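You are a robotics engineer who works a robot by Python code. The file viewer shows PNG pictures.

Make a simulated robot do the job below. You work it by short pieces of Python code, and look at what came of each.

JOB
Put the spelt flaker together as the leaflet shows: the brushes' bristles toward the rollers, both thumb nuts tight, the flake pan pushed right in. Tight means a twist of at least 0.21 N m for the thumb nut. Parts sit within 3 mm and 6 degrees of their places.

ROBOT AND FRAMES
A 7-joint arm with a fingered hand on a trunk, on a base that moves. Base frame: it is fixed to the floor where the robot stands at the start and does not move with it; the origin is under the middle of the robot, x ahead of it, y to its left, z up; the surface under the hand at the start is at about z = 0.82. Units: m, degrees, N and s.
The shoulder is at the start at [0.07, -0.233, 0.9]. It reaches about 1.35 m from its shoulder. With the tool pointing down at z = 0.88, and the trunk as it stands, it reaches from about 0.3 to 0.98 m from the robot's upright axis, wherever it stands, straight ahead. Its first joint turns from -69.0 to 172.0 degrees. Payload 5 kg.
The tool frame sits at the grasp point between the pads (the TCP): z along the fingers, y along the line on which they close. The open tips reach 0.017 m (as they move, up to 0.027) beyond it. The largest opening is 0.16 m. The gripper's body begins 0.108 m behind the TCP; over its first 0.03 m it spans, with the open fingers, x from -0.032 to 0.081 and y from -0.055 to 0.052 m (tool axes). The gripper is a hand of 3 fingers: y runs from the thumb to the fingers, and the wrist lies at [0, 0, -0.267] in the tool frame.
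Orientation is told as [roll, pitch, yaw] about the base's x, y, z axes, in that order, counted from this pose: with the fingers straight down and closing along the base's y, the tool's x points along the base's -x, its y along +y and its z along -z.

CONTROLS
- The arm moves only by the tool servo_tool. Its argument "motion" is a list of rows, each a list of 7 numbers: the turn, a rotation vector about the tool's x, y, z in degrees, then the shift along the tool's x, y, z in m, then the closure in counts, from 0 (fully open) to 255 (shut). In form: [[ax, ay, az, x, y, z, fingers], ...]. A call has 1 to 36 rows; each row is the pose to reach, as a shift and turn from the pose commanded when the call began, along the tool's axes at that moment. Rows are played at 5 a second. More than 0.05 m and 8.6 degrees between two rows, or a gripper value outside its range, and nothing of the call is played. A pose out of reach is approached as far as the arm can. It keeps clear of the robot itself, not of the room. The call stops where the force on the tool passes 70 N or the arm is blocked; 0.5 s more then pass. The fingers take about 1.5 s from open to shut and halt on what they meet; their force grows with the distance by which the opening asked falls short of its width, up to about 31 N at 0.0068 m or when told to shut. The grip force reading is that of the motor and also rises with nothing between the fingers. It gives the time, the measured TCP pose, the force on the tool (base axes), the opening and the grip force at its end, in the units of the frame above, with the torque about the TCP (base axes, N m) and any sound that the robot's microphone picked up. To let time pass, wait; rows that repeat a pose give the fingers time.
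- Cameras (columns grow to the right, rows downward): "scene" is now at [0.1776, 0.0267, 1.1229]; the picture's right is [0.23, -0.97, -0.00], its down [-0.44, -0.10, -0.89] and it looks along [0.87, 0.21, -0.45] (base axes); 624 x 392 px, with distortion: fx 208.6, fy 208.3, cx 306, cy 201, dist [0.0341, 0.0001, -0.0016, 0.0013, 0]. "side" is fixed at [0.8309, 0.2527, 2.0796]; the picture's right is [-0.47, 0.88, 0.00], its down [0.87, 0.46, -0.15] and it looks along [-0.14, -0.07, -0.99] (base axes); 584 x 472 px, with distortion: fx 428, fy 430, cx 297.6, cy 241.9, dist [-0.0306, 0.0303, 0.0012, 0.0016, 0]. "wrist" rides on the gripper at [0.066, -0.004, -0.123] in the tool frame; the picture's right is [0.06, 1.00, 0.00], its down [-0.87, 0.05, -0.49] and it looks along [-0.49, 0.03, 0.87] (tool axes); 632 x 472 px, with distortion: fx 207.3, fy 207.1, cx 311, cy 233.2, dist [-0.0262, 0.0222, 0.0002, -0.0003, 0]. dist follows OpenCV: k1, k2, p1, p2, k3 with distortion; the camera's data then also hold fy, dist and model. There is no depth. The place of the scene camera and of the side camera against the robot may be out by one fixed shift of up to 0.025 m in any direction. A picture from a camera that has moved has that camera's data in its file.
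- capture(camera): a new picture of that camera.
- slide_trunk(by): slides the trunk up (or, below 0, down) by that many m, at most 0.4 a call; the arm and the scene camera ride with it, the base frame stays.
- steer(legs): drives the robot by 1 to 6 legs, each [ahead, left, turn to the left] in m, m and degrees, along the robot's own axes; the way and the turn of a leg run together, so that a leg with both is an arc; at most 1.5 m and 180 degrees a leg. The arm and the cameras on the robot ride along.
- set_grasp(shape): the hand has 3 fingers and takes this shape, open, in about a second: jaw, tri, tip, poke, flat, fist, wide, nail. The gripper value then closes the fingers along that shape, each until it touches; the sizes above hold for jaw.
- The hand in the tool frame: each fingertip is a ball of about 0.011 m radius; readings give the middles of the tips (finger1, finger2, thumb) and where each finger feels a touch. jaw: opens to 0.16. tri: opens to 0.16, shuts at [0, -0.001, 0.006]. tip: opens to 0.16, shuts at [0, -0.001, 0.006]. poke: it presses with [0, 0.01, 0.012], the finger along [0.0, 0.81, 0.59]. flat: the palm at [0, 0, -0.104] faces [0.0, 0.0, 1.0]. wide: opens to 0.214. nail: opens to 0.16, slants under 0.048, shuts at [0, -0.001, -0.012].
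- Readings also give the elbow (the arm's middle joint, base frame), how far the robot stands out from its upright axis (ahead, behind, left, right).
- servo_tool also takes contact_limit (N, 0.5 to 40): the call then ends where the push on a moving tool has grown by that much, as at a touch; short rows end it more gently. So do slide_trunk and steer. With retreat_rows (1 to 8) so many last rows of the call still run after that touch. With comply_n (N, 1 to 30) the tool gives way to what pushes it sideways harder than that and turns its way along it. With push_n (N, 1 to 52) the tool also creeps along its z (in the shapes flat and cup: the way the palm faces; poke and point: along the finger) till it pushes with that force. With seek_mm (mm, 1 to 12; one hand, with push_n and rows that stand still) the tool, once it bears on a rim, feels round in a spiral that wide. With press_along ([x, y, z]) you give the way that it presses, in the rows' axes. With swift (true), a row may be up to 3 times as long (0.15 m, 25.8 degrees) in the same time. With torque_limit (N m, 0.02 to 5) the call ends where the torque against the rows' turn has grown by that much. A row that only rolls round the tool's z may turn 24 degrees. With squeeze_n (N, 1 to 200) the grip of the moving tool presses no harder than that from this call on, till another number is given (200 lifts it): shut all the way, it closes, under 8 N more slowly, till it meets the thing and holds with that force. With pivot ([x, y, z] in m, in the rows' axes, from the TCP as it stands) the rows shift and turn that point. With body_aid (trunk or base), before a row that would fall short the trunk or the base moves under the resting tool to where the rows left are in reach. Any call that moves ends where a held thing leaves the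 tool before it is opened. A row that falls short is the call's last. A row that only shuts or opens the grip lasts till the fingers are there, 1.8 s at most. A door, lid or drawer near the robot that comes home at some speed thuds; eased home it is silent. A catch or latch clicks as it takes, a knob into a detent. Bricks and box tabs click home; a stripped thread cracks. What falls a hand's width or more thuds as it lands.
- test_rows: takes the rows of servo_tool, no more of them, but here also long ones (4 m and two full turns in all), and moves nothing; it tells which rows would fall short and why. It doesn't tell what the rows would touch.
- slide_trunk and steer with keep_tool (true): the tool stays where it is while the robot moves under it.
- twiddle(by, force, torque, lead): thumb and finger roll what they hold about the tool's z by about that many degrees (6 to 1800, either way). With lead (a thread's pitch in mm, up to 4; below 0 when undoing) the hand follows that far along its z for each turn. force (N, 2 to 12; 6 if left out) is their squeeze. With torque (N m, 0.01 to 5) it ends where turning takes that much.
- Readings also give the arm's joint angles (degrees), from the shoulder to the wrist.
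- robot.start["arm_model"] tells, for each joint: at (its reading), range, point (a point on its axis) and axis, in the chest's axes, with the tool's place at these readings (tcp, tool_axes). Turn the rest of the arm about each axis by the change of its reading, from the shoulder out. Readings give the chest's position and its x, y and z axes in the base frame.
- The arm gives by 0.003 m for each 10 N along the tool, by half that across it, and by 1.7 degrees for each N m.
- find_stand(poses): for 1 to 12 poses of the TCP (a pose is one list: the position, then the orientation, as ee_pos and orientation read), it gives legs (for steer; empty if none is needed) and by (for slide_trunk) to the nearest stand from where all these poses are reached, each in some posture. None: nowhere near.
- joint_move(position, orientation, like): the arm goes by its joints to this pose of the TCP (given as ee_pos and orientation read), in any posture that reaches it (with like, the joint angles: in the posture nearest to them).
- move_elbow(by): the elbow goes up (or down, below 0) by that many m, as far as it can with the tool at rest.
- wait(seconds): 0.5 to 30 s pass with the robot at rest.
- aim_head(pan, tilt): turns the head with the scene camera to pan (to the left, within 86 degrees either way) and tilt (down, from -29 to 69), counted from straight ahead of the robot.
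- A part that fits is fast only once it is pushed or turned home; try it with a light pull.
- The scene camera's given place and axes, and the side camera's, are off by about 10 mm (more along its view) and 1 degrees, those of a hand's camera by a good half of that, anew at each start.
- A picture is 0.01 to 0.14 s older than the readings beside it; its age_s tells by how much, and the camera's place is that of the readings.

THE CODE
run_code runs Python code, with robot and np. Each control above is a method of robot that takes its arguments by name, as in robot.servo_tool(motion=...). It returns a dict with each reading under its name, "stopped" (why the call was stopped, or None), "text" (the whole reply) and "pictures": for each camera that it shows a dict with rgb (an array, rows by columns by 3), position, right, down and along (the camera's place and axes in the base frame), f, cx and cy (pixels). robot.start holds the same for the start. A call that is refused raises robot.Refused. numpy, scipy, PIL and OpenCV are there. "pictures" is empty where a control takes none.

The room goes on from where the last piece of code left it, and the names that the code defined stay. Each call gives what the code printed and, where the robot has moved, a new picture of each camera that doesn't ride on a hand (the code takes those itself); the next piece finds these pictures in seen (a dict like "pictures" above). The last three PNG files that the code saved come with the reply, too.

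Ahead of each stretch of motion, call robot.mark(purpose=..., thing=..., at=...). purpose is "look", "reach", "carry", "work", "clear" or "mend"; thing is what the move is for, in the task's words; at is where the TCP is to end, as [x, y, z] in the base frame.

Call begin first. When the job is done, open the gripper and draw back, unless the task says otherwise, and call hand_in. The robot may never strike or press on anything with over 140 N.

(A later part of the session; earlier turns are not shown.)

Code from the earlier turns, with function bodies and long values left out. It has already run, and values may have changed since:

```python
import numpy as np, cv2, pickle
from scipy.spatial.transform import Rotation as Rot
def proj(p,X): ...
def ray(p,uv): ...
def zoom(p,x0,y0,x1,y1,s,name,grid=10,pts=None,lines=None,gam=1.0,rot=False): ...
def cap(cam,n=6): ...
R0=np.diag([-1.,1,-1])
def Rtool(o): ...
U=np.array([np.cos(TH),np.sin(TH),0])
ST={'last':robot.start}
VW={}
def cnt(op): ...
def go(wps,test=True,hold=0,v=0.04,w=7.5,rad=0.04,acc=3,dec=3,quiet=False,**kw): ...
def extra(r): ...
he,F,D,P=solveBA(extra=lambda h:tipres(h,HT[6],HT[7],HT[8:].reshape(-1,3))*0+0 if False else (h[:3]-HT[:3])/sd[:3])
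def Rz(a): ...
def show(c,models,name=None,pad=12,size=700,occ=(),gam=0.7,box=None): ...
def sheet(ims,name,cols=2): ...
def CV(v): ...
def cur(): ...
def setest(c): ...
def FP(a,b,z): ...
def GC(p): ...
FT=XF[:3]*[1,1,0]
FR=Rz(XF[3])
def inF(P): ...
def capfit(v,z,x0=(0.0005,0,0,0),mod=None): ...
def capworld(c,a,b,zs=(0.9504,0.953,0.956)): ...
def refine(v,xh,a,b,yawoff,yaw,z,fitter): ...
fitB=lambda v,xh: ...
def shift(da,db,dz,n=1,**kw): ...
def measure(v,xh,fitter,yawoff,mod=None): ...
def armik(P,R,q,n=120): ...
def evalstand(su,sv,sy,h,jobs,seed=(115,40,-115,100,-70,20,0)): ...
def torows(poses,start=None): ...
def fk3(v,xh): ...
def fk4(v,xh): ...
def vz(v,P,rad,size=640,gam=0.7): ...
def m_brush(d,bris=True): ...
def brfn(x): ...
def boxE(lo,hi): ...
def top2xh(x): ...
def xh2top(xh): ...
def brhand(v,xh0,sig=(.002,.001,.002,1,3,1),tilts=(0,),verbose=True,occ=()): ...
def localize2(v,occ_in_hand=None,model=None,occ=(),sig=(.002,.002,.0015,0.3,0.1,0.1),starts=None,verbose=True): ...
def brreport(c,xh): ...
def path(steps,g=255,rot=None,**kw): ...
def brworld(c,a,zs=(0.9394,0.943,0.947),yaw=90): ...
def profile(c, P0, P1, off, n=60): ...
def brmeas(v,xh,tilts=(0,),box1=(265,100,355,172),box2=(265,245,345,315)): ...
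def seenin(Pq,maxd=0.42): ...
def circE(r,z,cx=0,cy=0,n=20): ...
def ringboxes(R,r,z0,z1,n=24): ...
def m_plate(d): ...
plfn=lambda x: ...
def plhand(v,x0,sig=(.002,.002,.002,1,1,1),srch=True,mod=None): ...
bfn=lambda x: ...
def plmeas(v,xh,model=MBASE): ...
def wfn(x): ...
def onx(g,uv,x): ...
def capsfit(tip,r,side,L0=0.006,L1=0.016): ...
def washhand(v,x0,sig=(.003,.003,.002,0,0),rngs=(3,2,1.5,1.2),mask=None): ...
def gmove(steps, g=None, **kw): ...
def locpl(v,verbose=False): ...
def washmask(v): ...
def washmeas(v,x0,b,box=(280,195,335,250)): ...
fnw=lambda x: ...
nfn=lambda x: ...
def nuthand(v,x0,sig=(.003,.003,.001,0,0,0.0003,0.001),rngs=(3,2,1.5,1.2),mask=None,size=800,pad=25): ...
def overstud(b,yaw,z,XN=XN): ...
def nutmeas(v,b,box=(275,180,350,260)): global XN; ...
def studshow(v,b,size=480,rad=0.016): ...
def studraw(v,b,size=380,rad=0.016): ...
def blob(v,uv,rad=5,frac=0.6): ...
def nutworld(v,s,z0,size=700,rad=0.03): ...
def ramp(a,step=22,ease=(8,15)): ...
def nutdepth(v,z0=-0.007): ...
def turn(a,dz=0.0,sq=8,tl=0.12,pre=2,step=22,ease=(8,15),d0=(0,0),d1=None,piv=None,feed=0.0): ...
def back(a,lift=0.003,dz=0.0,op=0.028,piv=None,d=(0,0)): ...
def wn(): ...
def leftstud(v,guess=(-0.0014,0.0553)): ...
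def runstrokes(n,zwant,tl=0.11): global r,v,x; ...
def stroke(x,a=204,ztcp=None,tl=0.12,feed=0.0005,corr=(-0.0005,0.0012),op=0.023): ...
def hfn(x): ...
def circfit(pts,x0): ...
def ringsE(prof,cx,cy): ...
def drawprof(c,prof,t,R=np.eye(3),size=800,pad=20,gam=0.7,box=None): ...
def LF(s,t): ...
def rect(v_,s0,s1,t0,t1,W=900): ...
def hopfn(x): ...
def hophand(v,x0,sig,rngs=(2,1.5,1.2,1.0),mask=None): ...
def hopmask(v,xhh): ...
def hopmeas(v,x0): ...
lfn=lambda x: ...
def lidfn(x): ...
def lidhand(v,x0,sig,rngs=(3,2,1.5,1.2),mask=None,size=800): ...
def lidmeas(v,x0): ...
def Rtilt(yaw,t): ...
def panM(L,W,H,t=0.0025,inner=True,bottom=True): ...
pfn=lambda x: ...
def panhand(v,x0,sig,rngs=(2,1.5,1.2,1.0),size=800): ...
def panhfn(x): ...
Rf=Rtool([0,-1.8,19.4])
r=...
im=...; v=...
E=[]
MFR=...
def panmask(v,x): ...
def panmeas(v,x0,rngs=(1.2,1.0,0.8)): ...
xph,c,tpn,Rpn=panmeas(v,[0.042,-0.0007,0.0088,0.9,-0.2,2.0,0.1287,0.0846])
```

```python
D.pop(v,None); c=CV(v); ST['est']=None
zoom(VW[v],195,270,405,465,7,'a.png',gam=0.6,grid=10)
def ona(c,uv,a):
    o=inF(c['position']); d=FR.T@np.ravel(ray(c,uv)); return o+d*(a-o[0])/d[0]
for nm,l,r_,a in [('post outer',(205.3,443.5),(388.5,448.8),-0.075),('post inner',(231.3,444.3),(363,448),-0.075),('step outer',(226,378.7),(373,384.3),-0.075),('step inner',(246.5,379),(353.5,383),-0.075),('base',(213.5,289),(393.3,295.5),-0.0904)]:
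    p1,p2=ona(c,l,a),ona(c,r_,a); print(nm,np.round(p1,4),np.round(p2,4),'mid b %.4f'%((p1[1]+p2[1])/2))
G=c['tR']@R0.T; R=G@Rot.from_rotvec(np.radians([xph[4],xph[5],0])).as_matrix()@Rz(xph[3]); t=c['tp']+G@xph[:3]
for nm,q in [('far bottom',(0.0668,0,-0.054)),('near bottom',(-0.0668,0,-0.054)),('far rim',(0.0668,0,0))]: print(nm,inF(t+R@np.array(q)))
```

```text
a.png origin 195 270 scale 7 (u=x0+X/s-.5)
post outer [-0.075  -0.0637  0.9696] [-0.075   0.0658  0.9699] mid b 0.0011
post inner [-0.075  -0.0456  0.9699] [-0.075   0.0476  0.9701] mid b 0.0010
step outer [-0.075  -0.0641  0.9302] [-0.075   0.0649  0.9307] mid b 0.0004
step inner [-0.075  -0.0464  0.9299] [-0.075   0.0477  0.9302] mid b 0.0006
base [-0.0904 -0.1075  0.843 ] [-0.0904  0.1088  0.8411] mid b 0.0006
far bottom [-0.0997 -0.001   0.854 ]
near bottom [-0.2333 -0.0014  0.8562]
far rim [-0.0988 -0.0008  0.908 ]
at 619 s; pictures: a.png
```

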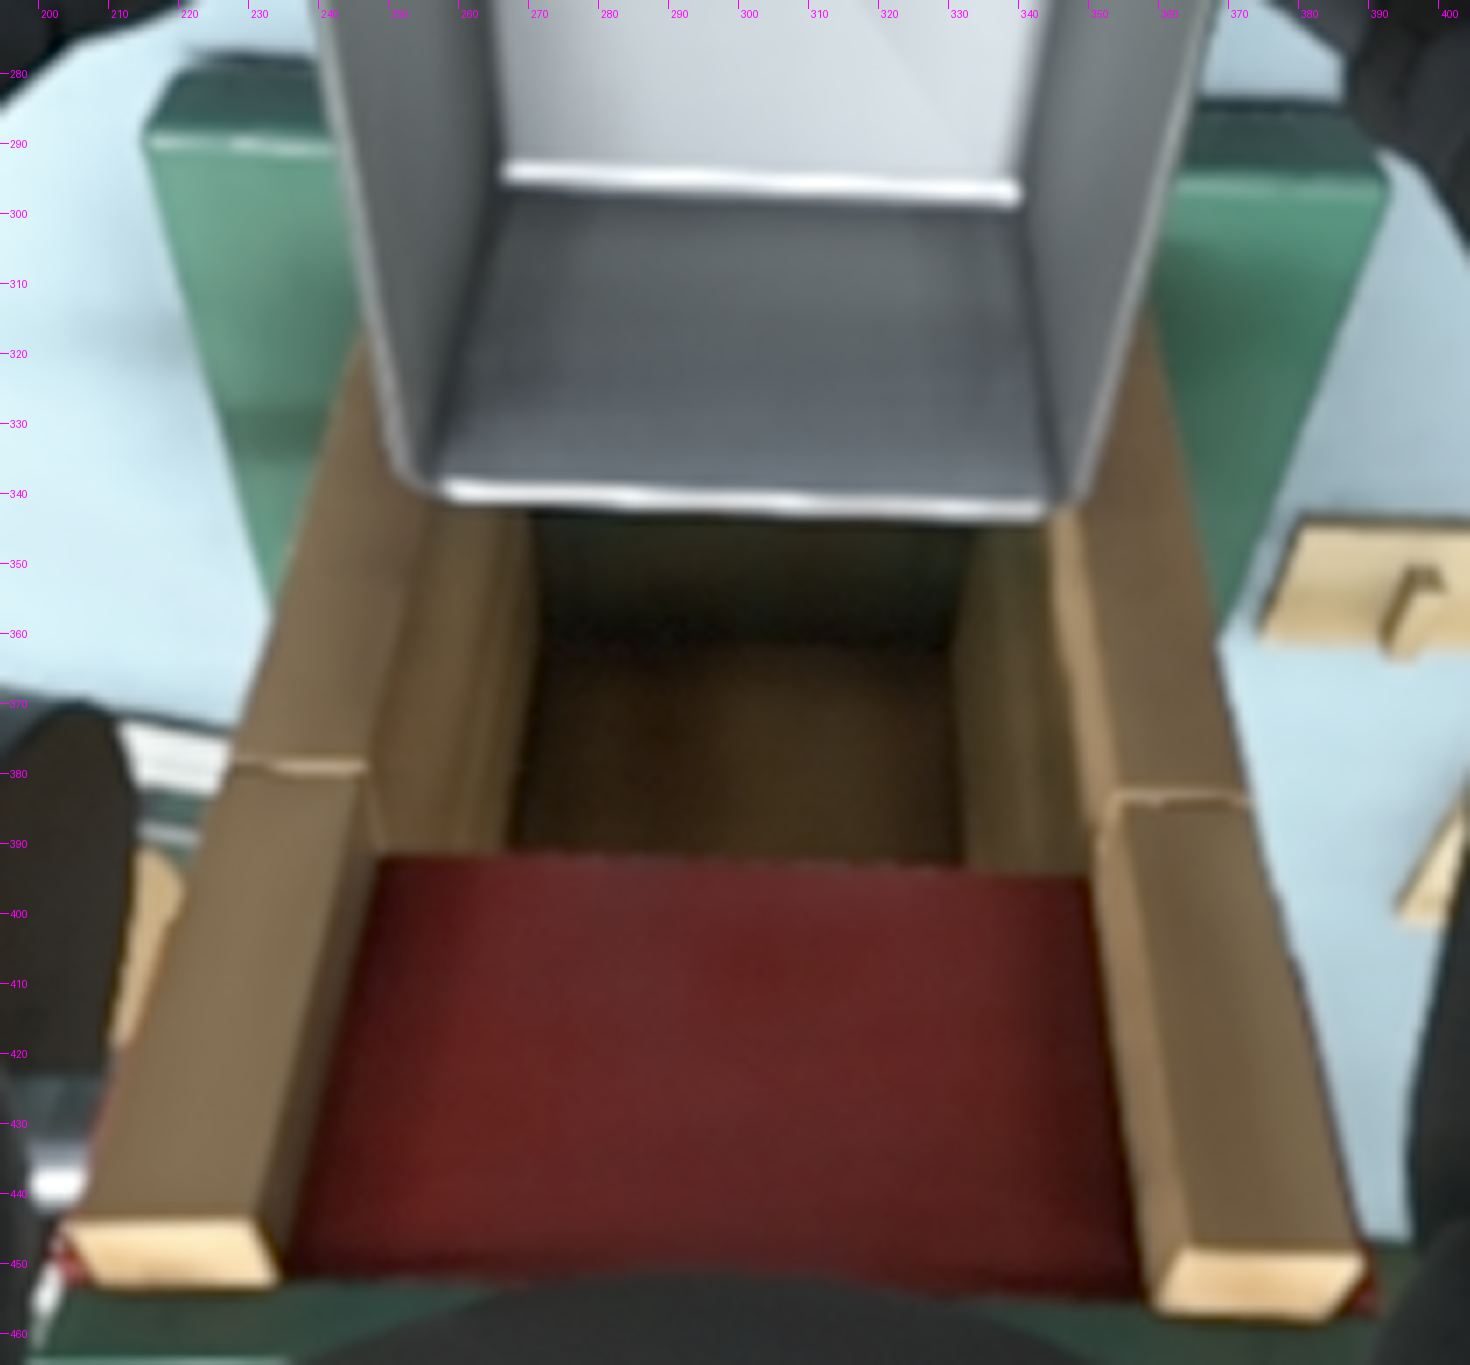

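```python
db=0.0016
steps=[(0.004,db*0.7,-0.003),(0.012,db,-0.006),(0.024,db,-0.0065)]+[(a,db,-0.0065) for a in (0.038,0.052,0.066,0.080,0.091,0.096)]
rot=[(0,-0.4,-0.1),(0,-0.9,-0.15)]+[(0,-0.9,-0.15)]*7
r=path(steps,rot=rot,contact_limit=3); extra(r)
v=wn(); xph,im=panhand(v,xph,(.001,.001,.001,0.5,1,1.5,.00003,.00003),rngs=(1.5,1.2,1.0,0.8)); c=CV(v)
G=c['tR']@R0.T; R=G@Rot.from_rotvec(np.radians([xph[4],xph[5],0])).as_matrix()@Rz(xph[3]); t=c['tp']+G@xph[:3]
for nm,q in [('far bottom',(0.0668,0,-0.054)),('near bottom',(-0.0668,0,-0.054)),('far rim',(0.0668,0,0))]: print(nm,inF(t+R@np.array(q)))
print('tcp',inF(c['tp']))
sheet([im,zoom(VW[v],100,130,520,472,2,None,grid=20,gam=0.7)],'a.png',2)
```

```text
t 623.2 pos [0.4142, 0.1442, 0.8926] ori [0.1, -2.3, 19.2] F [-0.4, 0.6, -1.7] M [0.0, 0.06, 0.03] open 0.0823 grip 30.7 stop: None
   F in frame [-0.1707  0.7006 -1.7   ] M [0.0205 0.0564 0.03  ]
    fingertips: [[0.0154, 0.0515, 0.0056], [-0.015, 0.0519, 0.0055], [0.0004, -0.0553, 0.0036]]
    touch: [[0.0155, 0.0431, 0.0063], [-0.015, 0.0439, 0.0058], [-0.0007, -0.0471, 0.0047]]
    joint angles: [105.1, 29.5, -112.2, 115.1, -70.7, 3.2, 75.6]
    joints allow a turn about the tool's z of: [100.0, -250.0]
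fit n 236 rms px 0.15 x [ 0.0419 -0.0009  0.0087  0.6493 -0.4911  2.9926  0.1287  0.0846] sd [0.0001 0.0001 0.0001 0.0955 0.1815 0.0716 0.     0.    ]
far bottom [-0.0029 -0.0023  0.8483]
near bottom [-0.1365 -0.0019  0.8498]
far rim [-0.0023 -0.002   0.9023]
tcp [-0.1105 -0.0003  0.8927]
None origin 100 130 scale 2 (u=x0+X/s-.5)
at 623 s; pictures: scene, side, a.png
```

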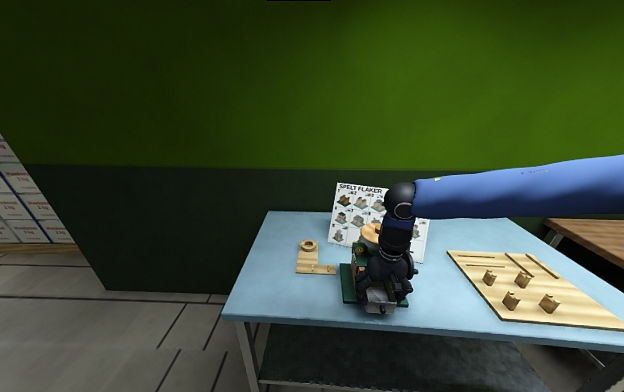

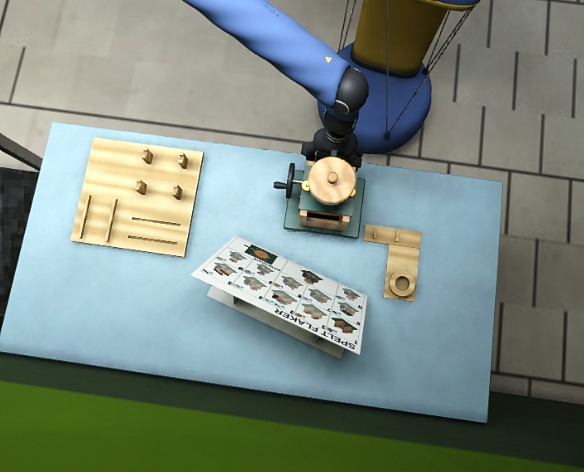

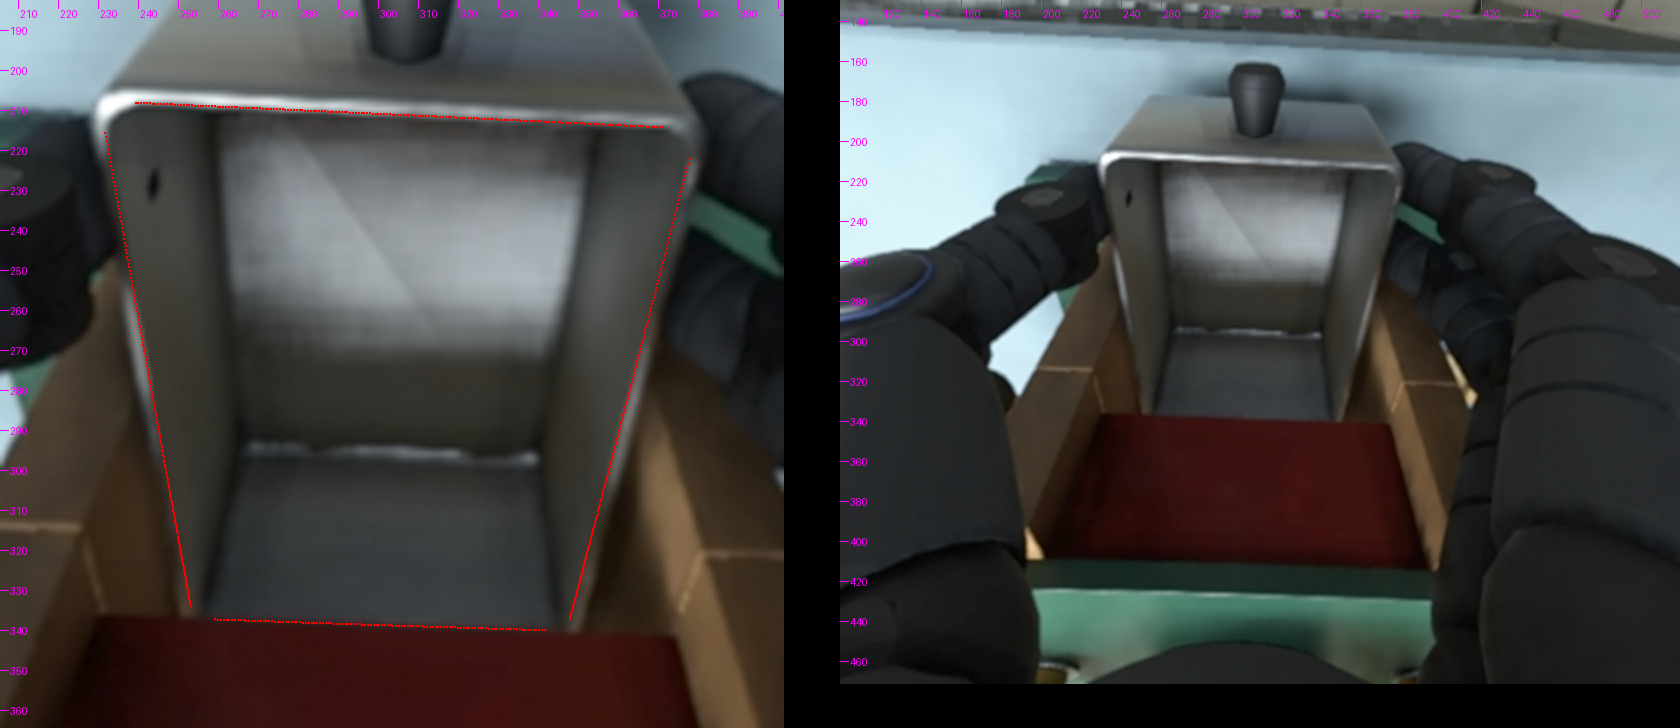

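```python
p1,p2=ona(c,(226.3,314.5),-0.075),ona(c,(379.3,321.3),-0.075); print(p1,p2,(p1[1]+p2[1])/2)
db=float(np.clip((p1[1]+p2[1])/2-inF(t)[1],-0.002,0.002)); print(db)
r=path([(0,db*0.6,-0.002),(0,db,-0.004),(0,db,-0.006),(0,db,-0.008),(0,db,-0.010),(0,db,-0.012)],rot=[(0,-0.2,0.1)]+[(0,-0.4,0.15)]*5,contact_limit=2.5); extra(r)
v=wn(); xph,im=panhand(v,xph,(.001,.001,.001,0.5,1,1.5,.00003,.00003),rngs=(2,1.5,1.2,1.0,0.8)); c=CV(v)
G=c['tR']@R0.T; R=G@Rot.from_rotvec(np.radians([xph[4],xph[5],0])).as_matrix()@Rz(xph[3]); t=c['tp']+G@xph[:3]
for nm,q in [('far bottom',(0.0668,0,-0.054)),('near bottom',(-0.0668,0,-0.054)),('far rim',(0.0668,0,0))]: print(nm,inF(t+R@np.array(q)))
print('tcp',inF(c['tp']))
sheet([im,zoom(VW[v],100,130,520,472,2,None,grid=20,gam=0.7)],'a.png',2)
```

```text
[-0.075  -0.0469  0.9305] [-0.075   0.046   0.9312] -0.00043628281495064133
0.0013574285531007967
t 624.7 pos [0.4129, 0.1468, 0.8863] ori [0.3, -2.7, 19.2] F [-0.1, -0.8, -0.7] M [0.01, 0.07, -0.01] open 0.0823 grip 30.9 stop: stopped in row 5: the force on the tool changed by as much as was asked; the commanded pose now lies on the row's line, as far along as the tool got
   F in frame [-0.3675 -0.7176 -0.7   ] M [ 0.0333  0.0624 -0.01  ]
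    fingertips: [[0.0154, 0.0515, 0.0056], [-0.015, 0.0519, 0.0055], [0.0004, -0.0553, 0.0036]]
    touch: [[0.0151, 0.0428, 0.0058], [-0.0147, 0.0435, 0.0062], [0.0003, -0.0469, 0.004]]
    joint angles: [104.6, 29.5, -112.2, 115.3, -70.4, 2.3, 75.8]
    joints allow a turn about the tool's z of: [100.0, -250.0]
    stopped in row 5: the force on the tool changed by as much as was asked; the commanded pose now lies on the row's line, as far along as the tool got
fit n 229 rms px 0.29 x [ 0.042  -0.0009  0.009   0.2066 -1.1216  2.4595  0.1287  0.0846] sd [0.0001 0.0001 0.0001 0.1077 0.22   0.0789 0.     0.    ]
far bottom [-0.002  -0.0008  0.8439]
near bottom [-0.1356  0.0005  0.8431]
far rim [-0.0023 -0.      0.8978]
tcp [-0.1106  0.0021  0.8865]
None origin 100 130 scale 2 (u=x0+X/s-.5)
at 625 s; pictures: scene, side, a.png
```

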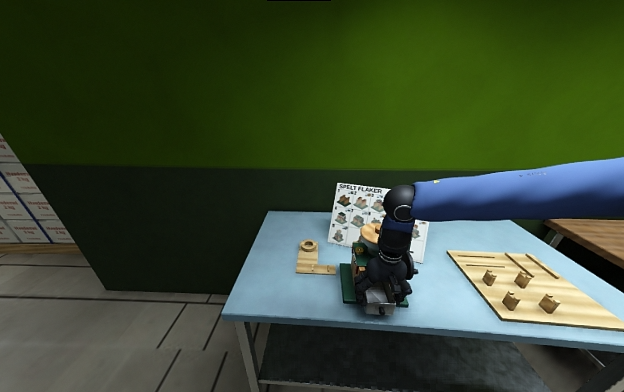

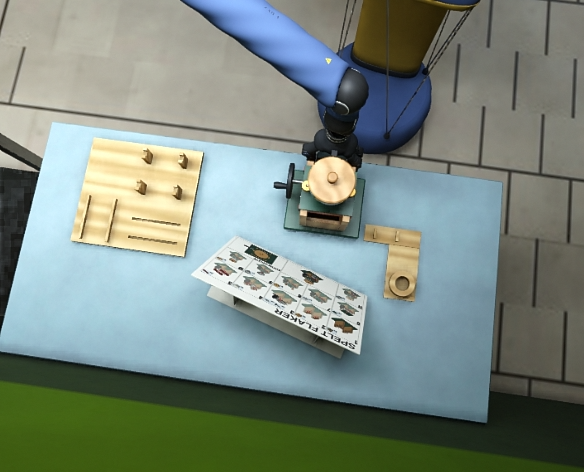

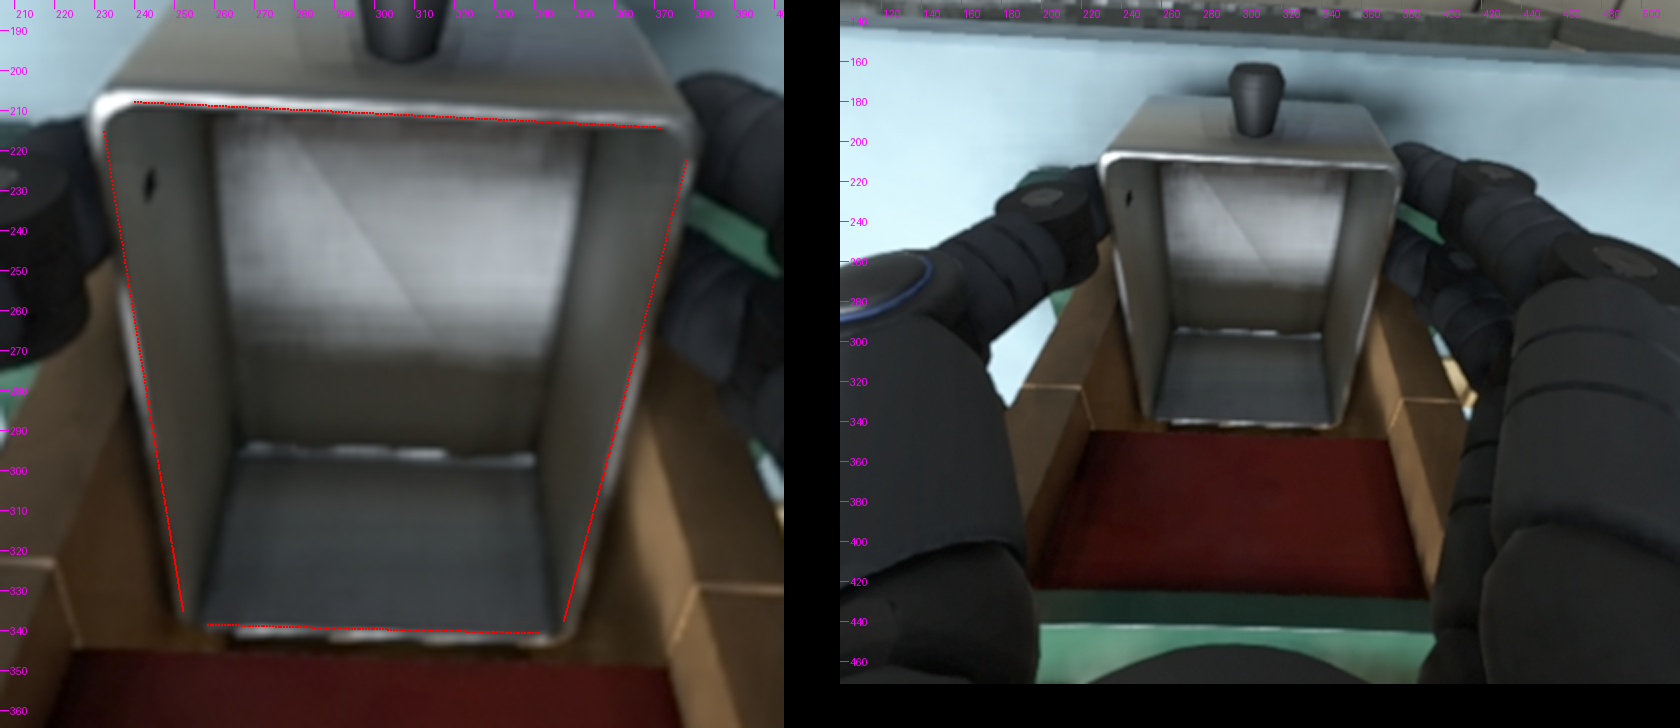

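```python
robot.mark(purpose='clear',thing='flake pan',at=[float(q) for q in FP(-0.195,0,0.887)])
r=gmove([(0,0,-0.0006)],g=cnt(0.106))
v=wn(); xph,im=panhand(v,xph,(.001,.001,.001,0.5,1,1.5,.00003,.00003),rngs=(3,2,1.5,1.2,1.0,0.8)); c=CV(v)
G=c['tR']@R0.T; R=G@Rot.from_rotvec(np.radians([xph[4],xph[5],0])).as_matrix()@Rz(xph[3]); t=c['tp']+G@xph[:3]
for nm,q in [('far bottom',(0.0668,0,-0.054)),('near bottom',(-0.0668,0,-0.054)),('far rim',(0.0668,0,0))]: print(nm,inF(t+R@np.array(q)))
print('tcp',inF(c['tp']))
Rk=R@Rot.from_euler('y',-90,degrees=True).as_matrix()
ims=[drawprof(c,[(0,0.0065),(0.017,0.009),(0.021,0.007)],t+R@np.array([-0.0668,0,-h_]),Rk,size=600,pad=15,gam=0.6) for h_ in (0.018,0.022)]
sheet([im]+ims,'a.png',3)
```

```text
t 626.0 pos [0.4127, 0.1465, 0.8859] ori [0.2, -2.8, 19.1] F [-0.3, 0.5, 0.2] M [-0.01, 0.01, 0.02] open 0.1038 grip 0.0 stop: None
    fingertips: [[0.0152, 0.0629, 0.006], [-0.0142, 0.0635, 0.006], [-0.0001, -0.0647, 0.0047]]
    joint angles: [104.5, 29.5, -112.3, 115.3, -70.4, 2.1, 75.8]
    joints allow a turn about the tool's z of: [100.0, -250.0]
fit n 284 rms px 0.32 x [ 0.04   -0.0007  0.014   0.921  -0.0937  3.6571  0.1287  0.0846] sd [0.0001 0.0001 0.0001 0.0761 0.1676 0.0686 0.     0.    ]
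far bottom [-0.0062  0.0003  0.8477]
near bottom [-0.1398  0.0001  0.8496]
far rim [-0.0054  0.0002  0.9017]
tcp [-0.1114  0.0013  0.8867]
at 626 s; pictures: scene, side, a.png
```

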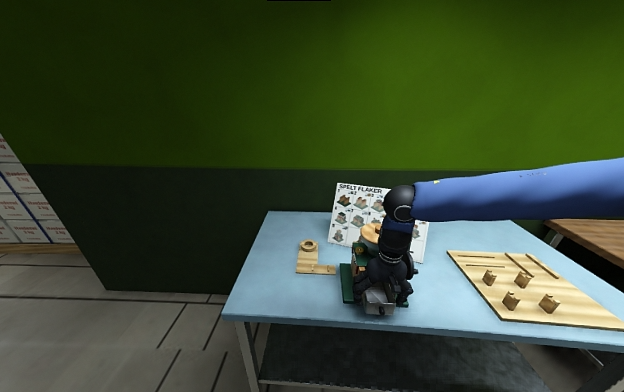

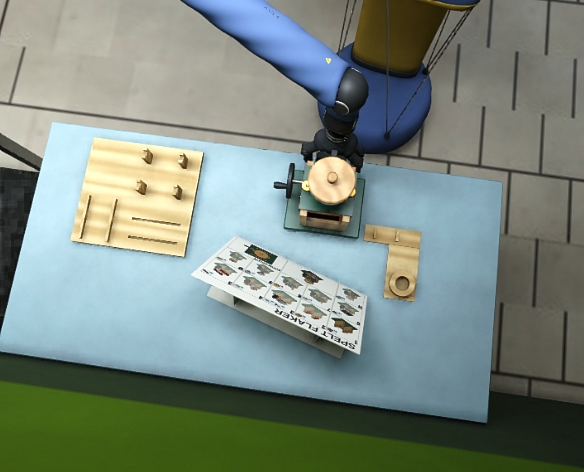

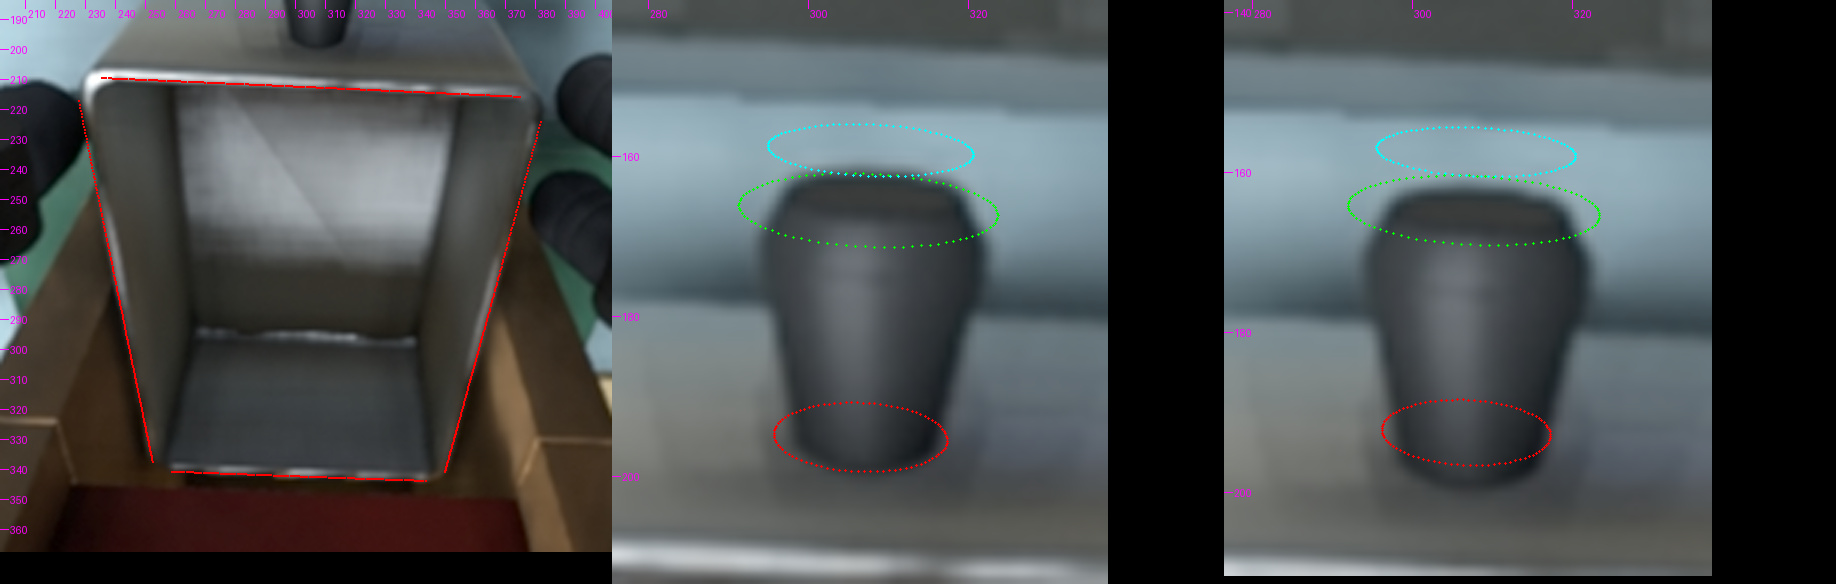

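```python
Rp=Rtool([0,-8,20]); tipT=np.array([-0.015,0.013,0.006])
KN=FP(-0.156,0.0003,0.8788)
pre=KN-U*0.023-Rp@tipT; print(inF(pre))
p0,Rc=cur(); f0=inF(p0)
robot.mark(purpose='reach',thing='flake pan',at=[float(q) for q in pre])
r=go([(FP(-0.168,f0[1],f0[2]),Rtool([0,-5,19.6]),cnt(0.104)),(FP(inF(pre)[0]-0.002,-0.003,f0[2]),Rp,cnt(0.06)),(pre,Rp,cnt(0.005))],v=0.022,rad=0.008,hold=3)
if r is not None:
    extra(r); v=wn(); c=CV(v)
    tips=np.array(r['fingertips']); print('finger2 in frame',inF(c['tp']+c['tR']@tips[1]))
    Rk=FR@Rot.from_euler('y',-90,degrees=True).as_matrix()
    sheet([drawprof(c,[(0,0.0055),(0.016,0.0085),(0.020,0.0065)],FP(-0.136,0.0003,0.8788),Rk,size=800,gam=0.6,box=(260,200,380,320)),zoom(VW[v],100,130,520,472,2,None,grid=20,gam=0.7)],'a.png',2)
```

```text
[-0.1947 -0.0127  0.8827]
t 628.9 pos [0.3385, 0.1022, 0.8832] ori [0.1, -7.9, 20.0] F [0.4, 0.1, 0.1] M [-0.01, -0.03, 0.01] open 0.0052 grip 0.2 stop: None
    mean force: [-0.12, 0.08, 0.18]
    fingertips: [[0.015, 0.0109, 0.0049], [-0.0148, 0.01, 0.0053], [0.0003, -0.0137, 0.0045]]
    joint angles: [105.0, 34.3, -112.7, 129.9, -70.6, -7.5, 83.9]
    joints allow a turn about the tool's z of: [90.0, -250.0]
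    mean force: [-0.12, 0.08, 0.18]
    fingertips: [[0.015, 0.0109, 0.0049], [-0.0148, 0.01, 0.0053], [0.0003, -0.0137, 0.0045]]
    joint angles: [105.0, 34.3, -112.7, 129.9, -70.6, -7.5, 83.9]
    joints allow a turn about the tool's z of: [90.0, -250.0]
finger2 in frame [-0.18   -0.0039  0.8803]
None origin 100 130 scale 2 (u=x0+X/s-.5)
at 629 s; pictures: scene, side, a.png
```

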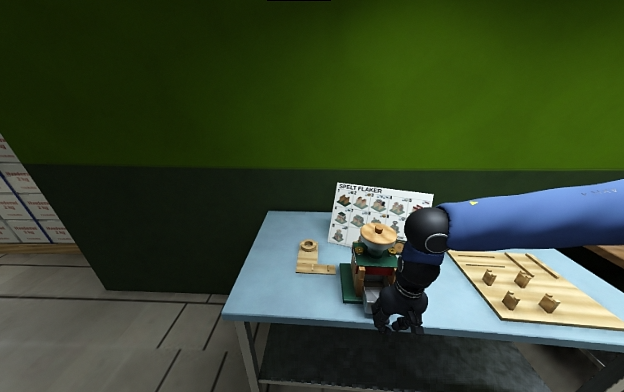

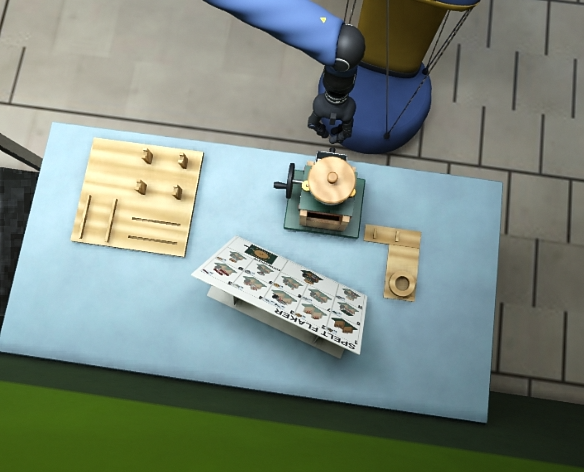

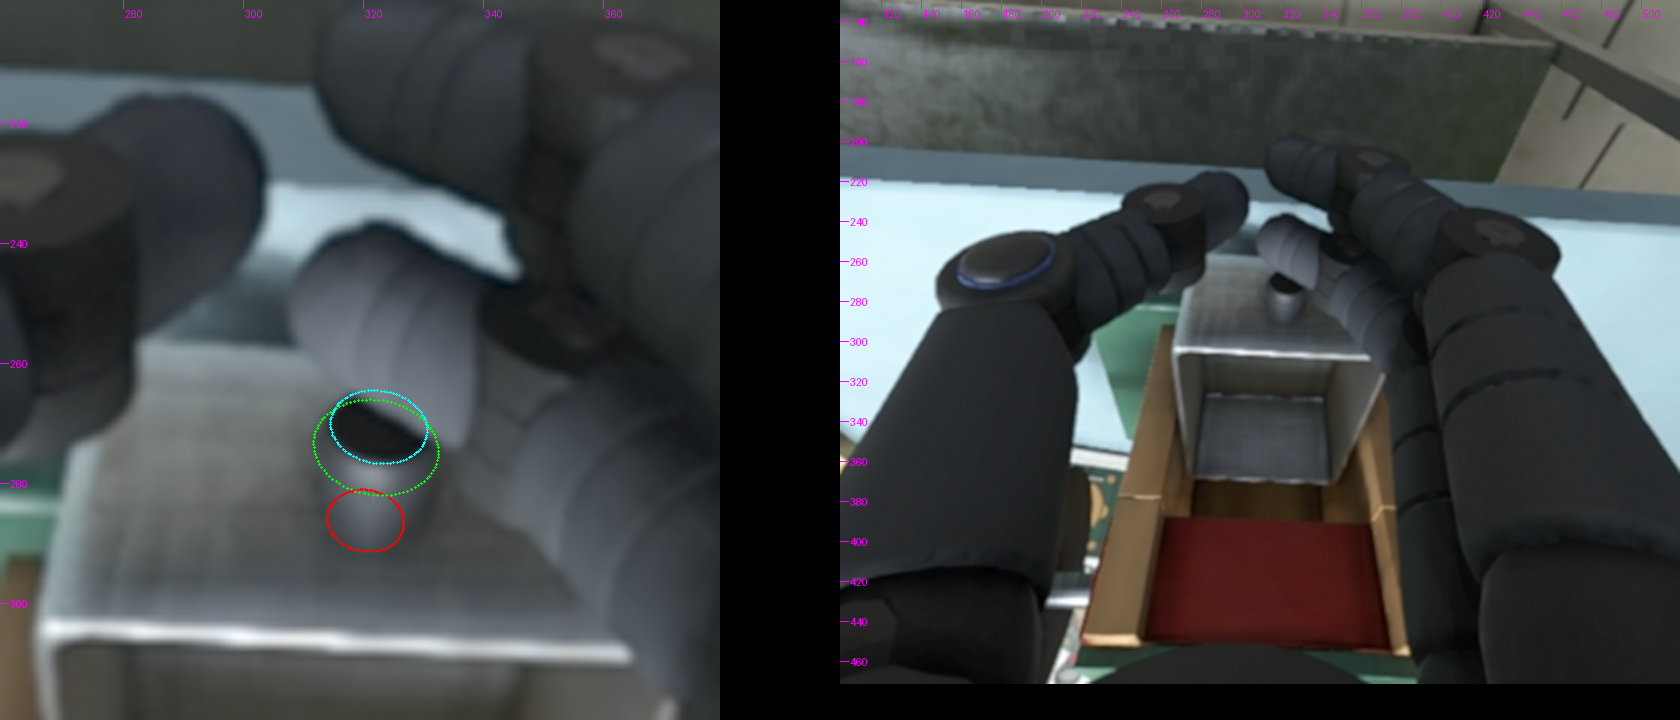

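```python
robot.mark(purpose='work',thing='flake pan',at=[float(q) for q in FP(-0.112,-0.0095,0.8815)])
db,dz=0.0036,-0.0016
steps=[(0.003,db*0.7,dz*0.7),(0.009,db,dz)]+[(a,db,dz) for a in (0.014,0.022,0.035,0.048,0.060,0.068,0.073)]+[(a,db,dz) for a in np.arange(0.075,0.0901,0.0015)]
r=path(steps,g=ST['g'],contact_limit=4); extra(r); print([l for l in r['text'].split('\n') if 'sound' in l or 'click' in l or 'thud' in l])
v=wn(); c=CV(v); tips=np.array(r['fingertips']); f2=inF(c['tp']+c['tR']@tips[1]); print('finger2 in frame',f2,'tcp',inF(c['tp']))
sheet([zoom(VW[v],100,130,520,472,2,None,grid=20,gam=0.7),zoom(cap('scene',8),330,210,440,320,6,None,gam=0.7)],'a.png',2)
```

```text
t 633.8 pos [0.4125, 0.1332, 0.8817] ori [0.0, -7.9, 20.0] F [-2.3, -1.5, 0.0] M [-0.04, 0.0, 0.02] open 0.0044 grip 0.1 stop: stopped in row 16: the force on the tool changed by as much as was asked; the commanded pose now lies on the row's line, as far along as the tool got
   F in frame [-2.6743 -0.623   0.    ] M [-0.0376  0.0137  0.02  ]
    fingertips: [[0.0155, 0.0138, 0.0062], [-0.0153, 0.0118, 0.0072], [-0.0004, -0.014, 0.0047]]
    touch: [-, [-0.024, 0.0118, 0.0067], -]
    joint angles: [103.7, 31.8, -112.2, 119.0, -69.7, -4.8, 76.2]
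    joints allow a turn about the tool's z of: [100.0, -250.0]
    stopped in row 16: the force on the tool changed by as much as was asked; the commanded pose now lies on the row's line, as far along as the tool got
[]
finger2 in frame [-0.0994  0.0013  0.8762] tcp [-0.1156 -0.0105  0.8812]
None origin 100 130 scale 2 (u=x0+X/s-.5)
None origin 330 210 scale 6 (u=x0+X/s-.5)
at 634 s; pictures: scene, side, a.png
```

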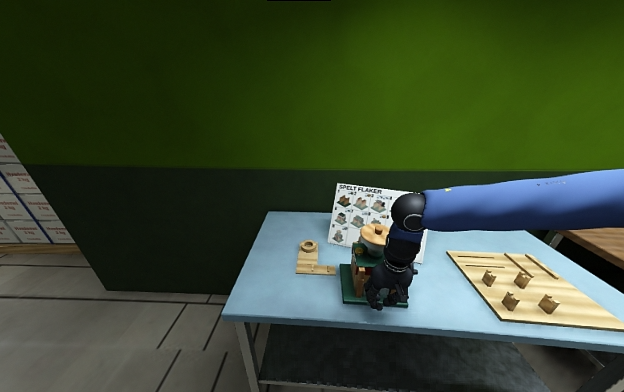

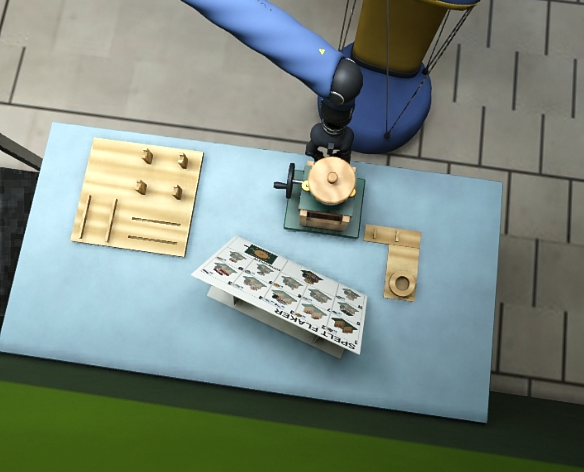

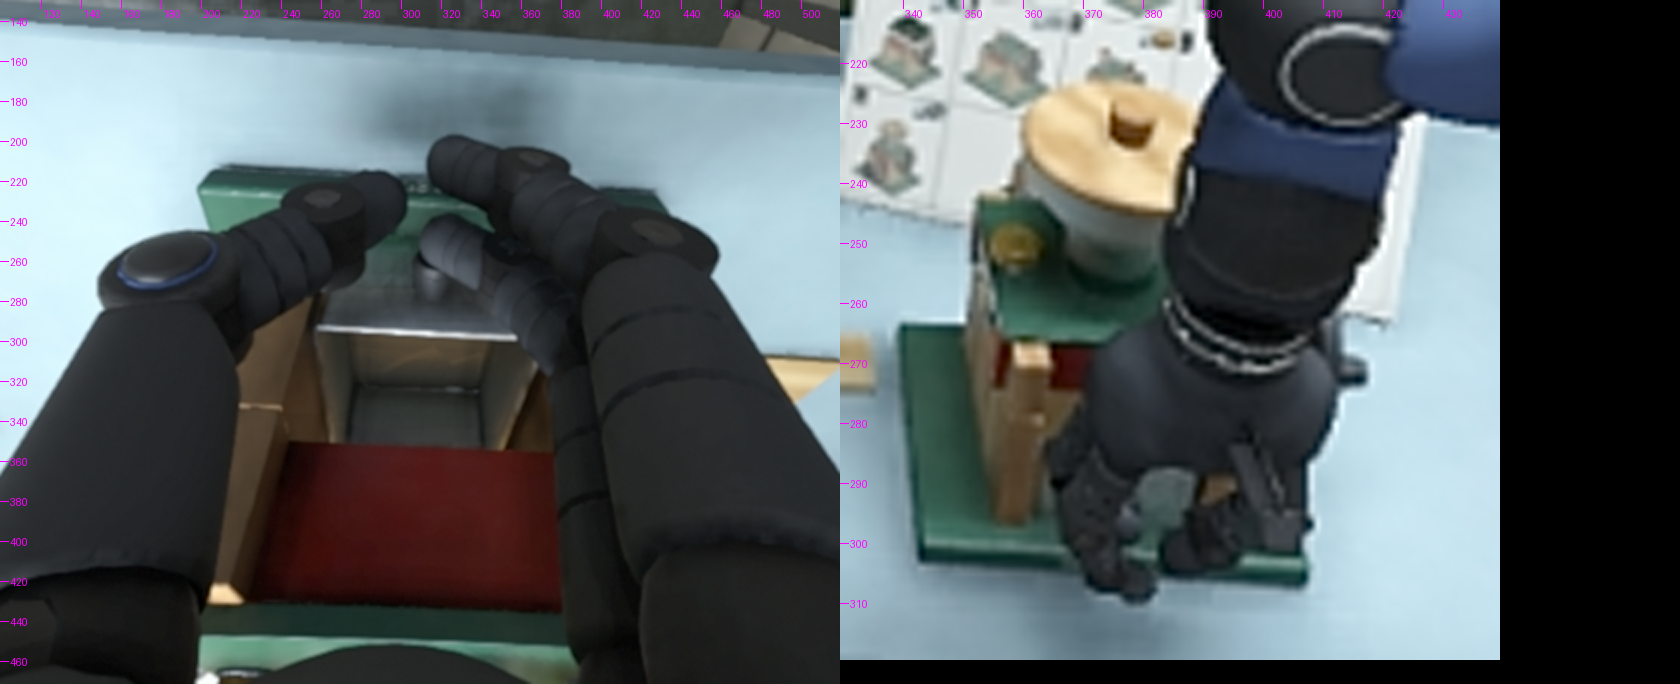

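```python
vpush=v
# earlier views into the empty frame
cands=seenin(FP(0.065,0,0.90),0.33)
print([k for k in VW][-12:])
zoom(VW[v],190,200,440,440,6,'a.png',gam=0.6,grid=10)
```

```text
w3 [301. 192.] 0.298 [0.484 0.183 1.182]
w4 [139.  75.] 0.317 [0.406 0.26  1.16 ]
w9 [378. 103.] 0.226 [0.547 0.256 1.118]
w10 [379.  98.] 0.214 [0.545 0.252 1.106]
w11 [390.  96.] 0.196 [0.544 0.254 1.086]
w12 [398.  96.] 0.177 [0.544 0.253 1.067]
w15 [372. 151.] 0.222 [0.583 0.269 1.113]
w16 [386. 157.] 0.178 [0.582 0.267 1.066]
w19 [252.  86.] 0.219 [0.58  0.149 1.112]
w20 [229.  78.] 0.177 [0.581 0.146 1.067]
w24 [357. 230.] 0.246 [0.493 0.113 1.112]
w25 [365. 252.] 0.21 [0.49  0.113 1.067]
w26 [349. 213.] 0.29 [0.489 0.115 1.16 ]
w30 [262. 196.] 0.206 [0.561 0.125 1.088]
w31 [261. 202.] 0.193 [0.562 0.125 1.075]
w32 [261. 203.] 0.193 [0.561 0.125 1.074]
w39 [319. 199.] 0.257 [0.416 0.088 1.062]
w40 [306. 204.] 0.259 [0.399 0.095 1.051]
w41 [305. 203.] 0.261 [0.397 0.095 1.052]
w45 [359. 231.] 0.249 [0.49  0.111 1.112]
w46 [355. 232.] 0.245 [0.49  0.113 1.109]
w47 [354. 234.] 0.245 [0.493 0.115 1.111]
w48 [356. 235.] 0.246 [0.494 0.114 1.113]
w49 [355. 231.] 0.247 [0.489 0.114 1.112]
w50 [357. 233.] 0.245 [0.489 0.112 1.108]
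w51 [358. 246.] 0.232 [0.501 0.118 1.101]
w52 [358. 245.] 0.233 [0.501 0.118 1.101]
w56 [403. 140.] 0.234 [0.493 0.19  1.117]
w57 [402. 141.] 0.228 [0.493 0.191 1.111]
w58 [403. 142.] 0.228 [0.492 0.191 1.111]
w59 [404. 141.] 0.228 [0.491 0.19  1.11 ]
w60 [405. 142.] 0.225 [0.491 0.19  1.107]
w61 [406. 142.] 0.225 [0.491 0.19  1.107]
w62 [406. 142.] 0.225 [0.49  0.19  1.107]
w65 [382. 106.] 0.221 [0.547 0.256 1.113]
w66 [382. 106.] 0.218 [0.547 0.255 1.11 ]
w67 [384. 106.] 0.209 [0.547 0.254 1.101]
w68 [385. 105.] 0.206 [0.547 0.254 1.098]
w72 [372. 153.] 0.224 [0.583 0.269 1.115]
w73 [372. 151.] 0.222 [0.58  0.267 1.113]
w74 [373. 152.] 0.222 [0.58  0.268 1.113]
w75 [373. 155.] 0.216 [0.583 0.269 1.107]
w76 [376. 153.] 0.209 [0.581 0.268 1.099]
w81 [286. 189.] 0.236 [0.609 0.142 1.126]
w82 [286. 189.] 0.233 [0.608 0.143 1.123]
w83 [286. 194.] 0.22 [0.608 0.143 1.109]
w84 [286. 196.] 0.213 [0.609 0.142 1.102]
w88 [203. 181.] 0.265 [0.5   0.102 1.131]
w89 [200. 178.] 0.266 [0.496 0.103 1.131]
w90 [191. 183.] 0.25 [0.498 0.103 1.113]
w91 [188. 186.] 0.241 [0.496 0.102 1.102]
w95 [247. 180.] 0.251 [0.534 0.118 1.131]
w96 [250. 183.] 0.246 [0.54  0.117 1.126]
w97 [242. 191.] 0.22 [0.539 0.117 1.098]
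w98 [242. 191.] 0.22 [0.539 0.116 1.098]
w99 [224. 135.] 0.279 [0.481 0.243 1.159]
w107 [244. 120.] 0.228 [0.521 0.176 1.119]
w108 [242. 116.] 0.228 [0.518 0.178 1.119]
w109 [239. 118.] 0.221 [0.519 0.177 1.111]
w110 [233. 118.] 0.211 [0.517 0.177 1.1  ]
w111 [232. 118.] 0.211 [0.517 0.177 1.1  ]
w121 [226. 291.] 0.278 [0.476 0.391 1.079]
w122 [168. 409.] 0.222 [0.476 0.391 0.966]
w123 [147. 439.] 0.216 [0.479 0.39  0.95 ]
w124 [148. 442.] 0.216 [0.477 0.39  0.949]
w125 [148. 439.] 0.218 [0.478 0.391 0.951]
w126 [157. 426.] 0.22 [0.476 0.392 0.957]
w127 [390. 157.] 0.236 [0.495 0.177 1.119]
w128 [390. 156.] 0.233 [0.497 0.177 1.117]
w129 [391. 155.] 0.228 [0.498 0.176 1.112]
w130 [391. 159.] 0.231 [0.495 0.178 1.113]
w131 [394. 160.] 0.226 [0.495 0.177 1.108]
w132 [394. 159.] 0.222 [0.496 0.178 1.105]
w137 [253. 203.] 0.284 [0.578 0.077 1.153]
w138 [250. 210.] 0.272 [0.579 0.074 1.138]
w139 [248. 212.] 0.268 [0.58  0.073 1.133]
w140 [388. 169.] 0.253 [0.485 0.176 1.134]
w141 [387. 168.] 0.255 [0.486 0.176 1.136]
w142 [387. 172.] 0.254 [0.483 0.178 1.134]
w143 [388. 171.] 0.25 [0.485 0.178 1.13 ]
w144 [391. 173.] 0.241 [0.485 0.177 1.12 ]
w145 [248. 209.] 0.268 [0.579 0.075 1.135]
w146 [244. 214.] 0.254 [0.578 0.076 1.119]
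w147 [369. 230.] 0.262 [0.467 0.12  1.121]
w148 [236. 191.] 0.249 [0.597 0.093 1.122]
w149 [388. 149.] 0.237 [0.499 0.19  1.123]
w150 [234. 190.] 0.251 [0.595 0.091 1.122]
w151 [235. 189.] 0.251 [0.593 0.092 1.124]
w152 [235. 190.] 0.252 [0.594 0.091 1.124]
w153 [234. 190.] 0.25 [0.594 0.091 1.122]
w154 [235. 190.] 0.25 [0.594 0.092 1.123]
w155 [234. 190.] 0.251 [0.594 0.092 1.123]
w156 [234. 190.] 0.248 [0.594 0.092 1.12 ]
w157 [277. 246.] 0.263 [0.535 0.061 1.115]
w158 [233. 191.] 0.249 [0.595 0.091 1.121]
w159 [234. 189.] 0.249 [0.594 0.092 1.121]
w160 [388. 190.] 0.251 [0.475 0.164 1.125]
w161 [234. 193.] 0.251 [0.592 0.089 1.122]
w162 [234. 195.] 0.245 [0.593 0.09  1.116]
w163 [251. 226.] 0.255 [0.567 0.069 1.115]
w164 [254. 230.] 0.258 [0.56  0.065 1.116]
w169 [283. 106.] 0.248 [0.551 0.186 1.146]
w170 [282. 102.] 0.24 [0.549 0.189 1.137]
w171 [279. 100.] 0.225 [0.548 0.189 1.122]
w172 [236. 196.] 0.25 [0.467 0.174 1.122]
w173 [384. 207.] 0.254 [0.503 0.302 1.122]
w174 [383. 207.] 0.254 [0.505 0.303 1.123]
w175 [384. 207.] 0.254 [0.503 0.301 1.122]
w176 [383. 206.] 0.254 [0.505 0.301 1.123]
w177 [384. 207.] 0.254 [0.505 0.302 1.123]
w178 [383. 208.] 0.254 [0.504 0.303 1.123]
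w179 [382. 207.] 0.255 [0.504 0.303 1.124]
w180 [383. 207.] 0.253 [0.504 0.302 1.122]
w181 [383. 207.] 0.254 [0.505 0.302 1.123]
w182 [383. 207.] 0.254 [0.504 0.302 1.123]
w183 [251. 131.] 0.234 [0.529 0.169 1.126]
w184 [264. 111.] 0.221 [0.541 0.181 1.116]
w185 [238. 141.] 0.229 [0.512 0.169 1.116]
w186 [235. 149.] 0.231 [0.505 0.167 1.115]
w190 [268. 167.] 0.325 [0.544 0.117 1.211]
w191 [264. 170.] 0.309 [0.542 0.116 1.194]
w192 [260. 174.] 0.289 [0.541 0.116 1.173]
w193 [260. 174.] 0.289 [0.541 0.115 1.172]
w194 [264. 167.] 0.328 [0.539 0.115 1.213]
w199 [266. 167.] 0.32 [0.543 0.118 1.206]
w200 [267. 167.] 0.319 [0.543 0.118 1.205]
w208 [301. 373.] 0.273 [0.343 0.12  1.009]
w209 [299. 378.] 0.271 [0.342 0.121 1.003]
w210 [300. 378.] 0.272 [0.341 0.12  1.003]
w212 [308. 370.] 0.281 [0.332 0.104 0.99 ]
['w201', 'w202', 'w203', 'w204', 'w205', 'w206', 'w207', 'w208', 'w209', 'w210', 'w211', 'w212']
a.png origin 190 200 scale 6 (u=x0+X/s-.5)
at 634 s; pictures: a.png
```

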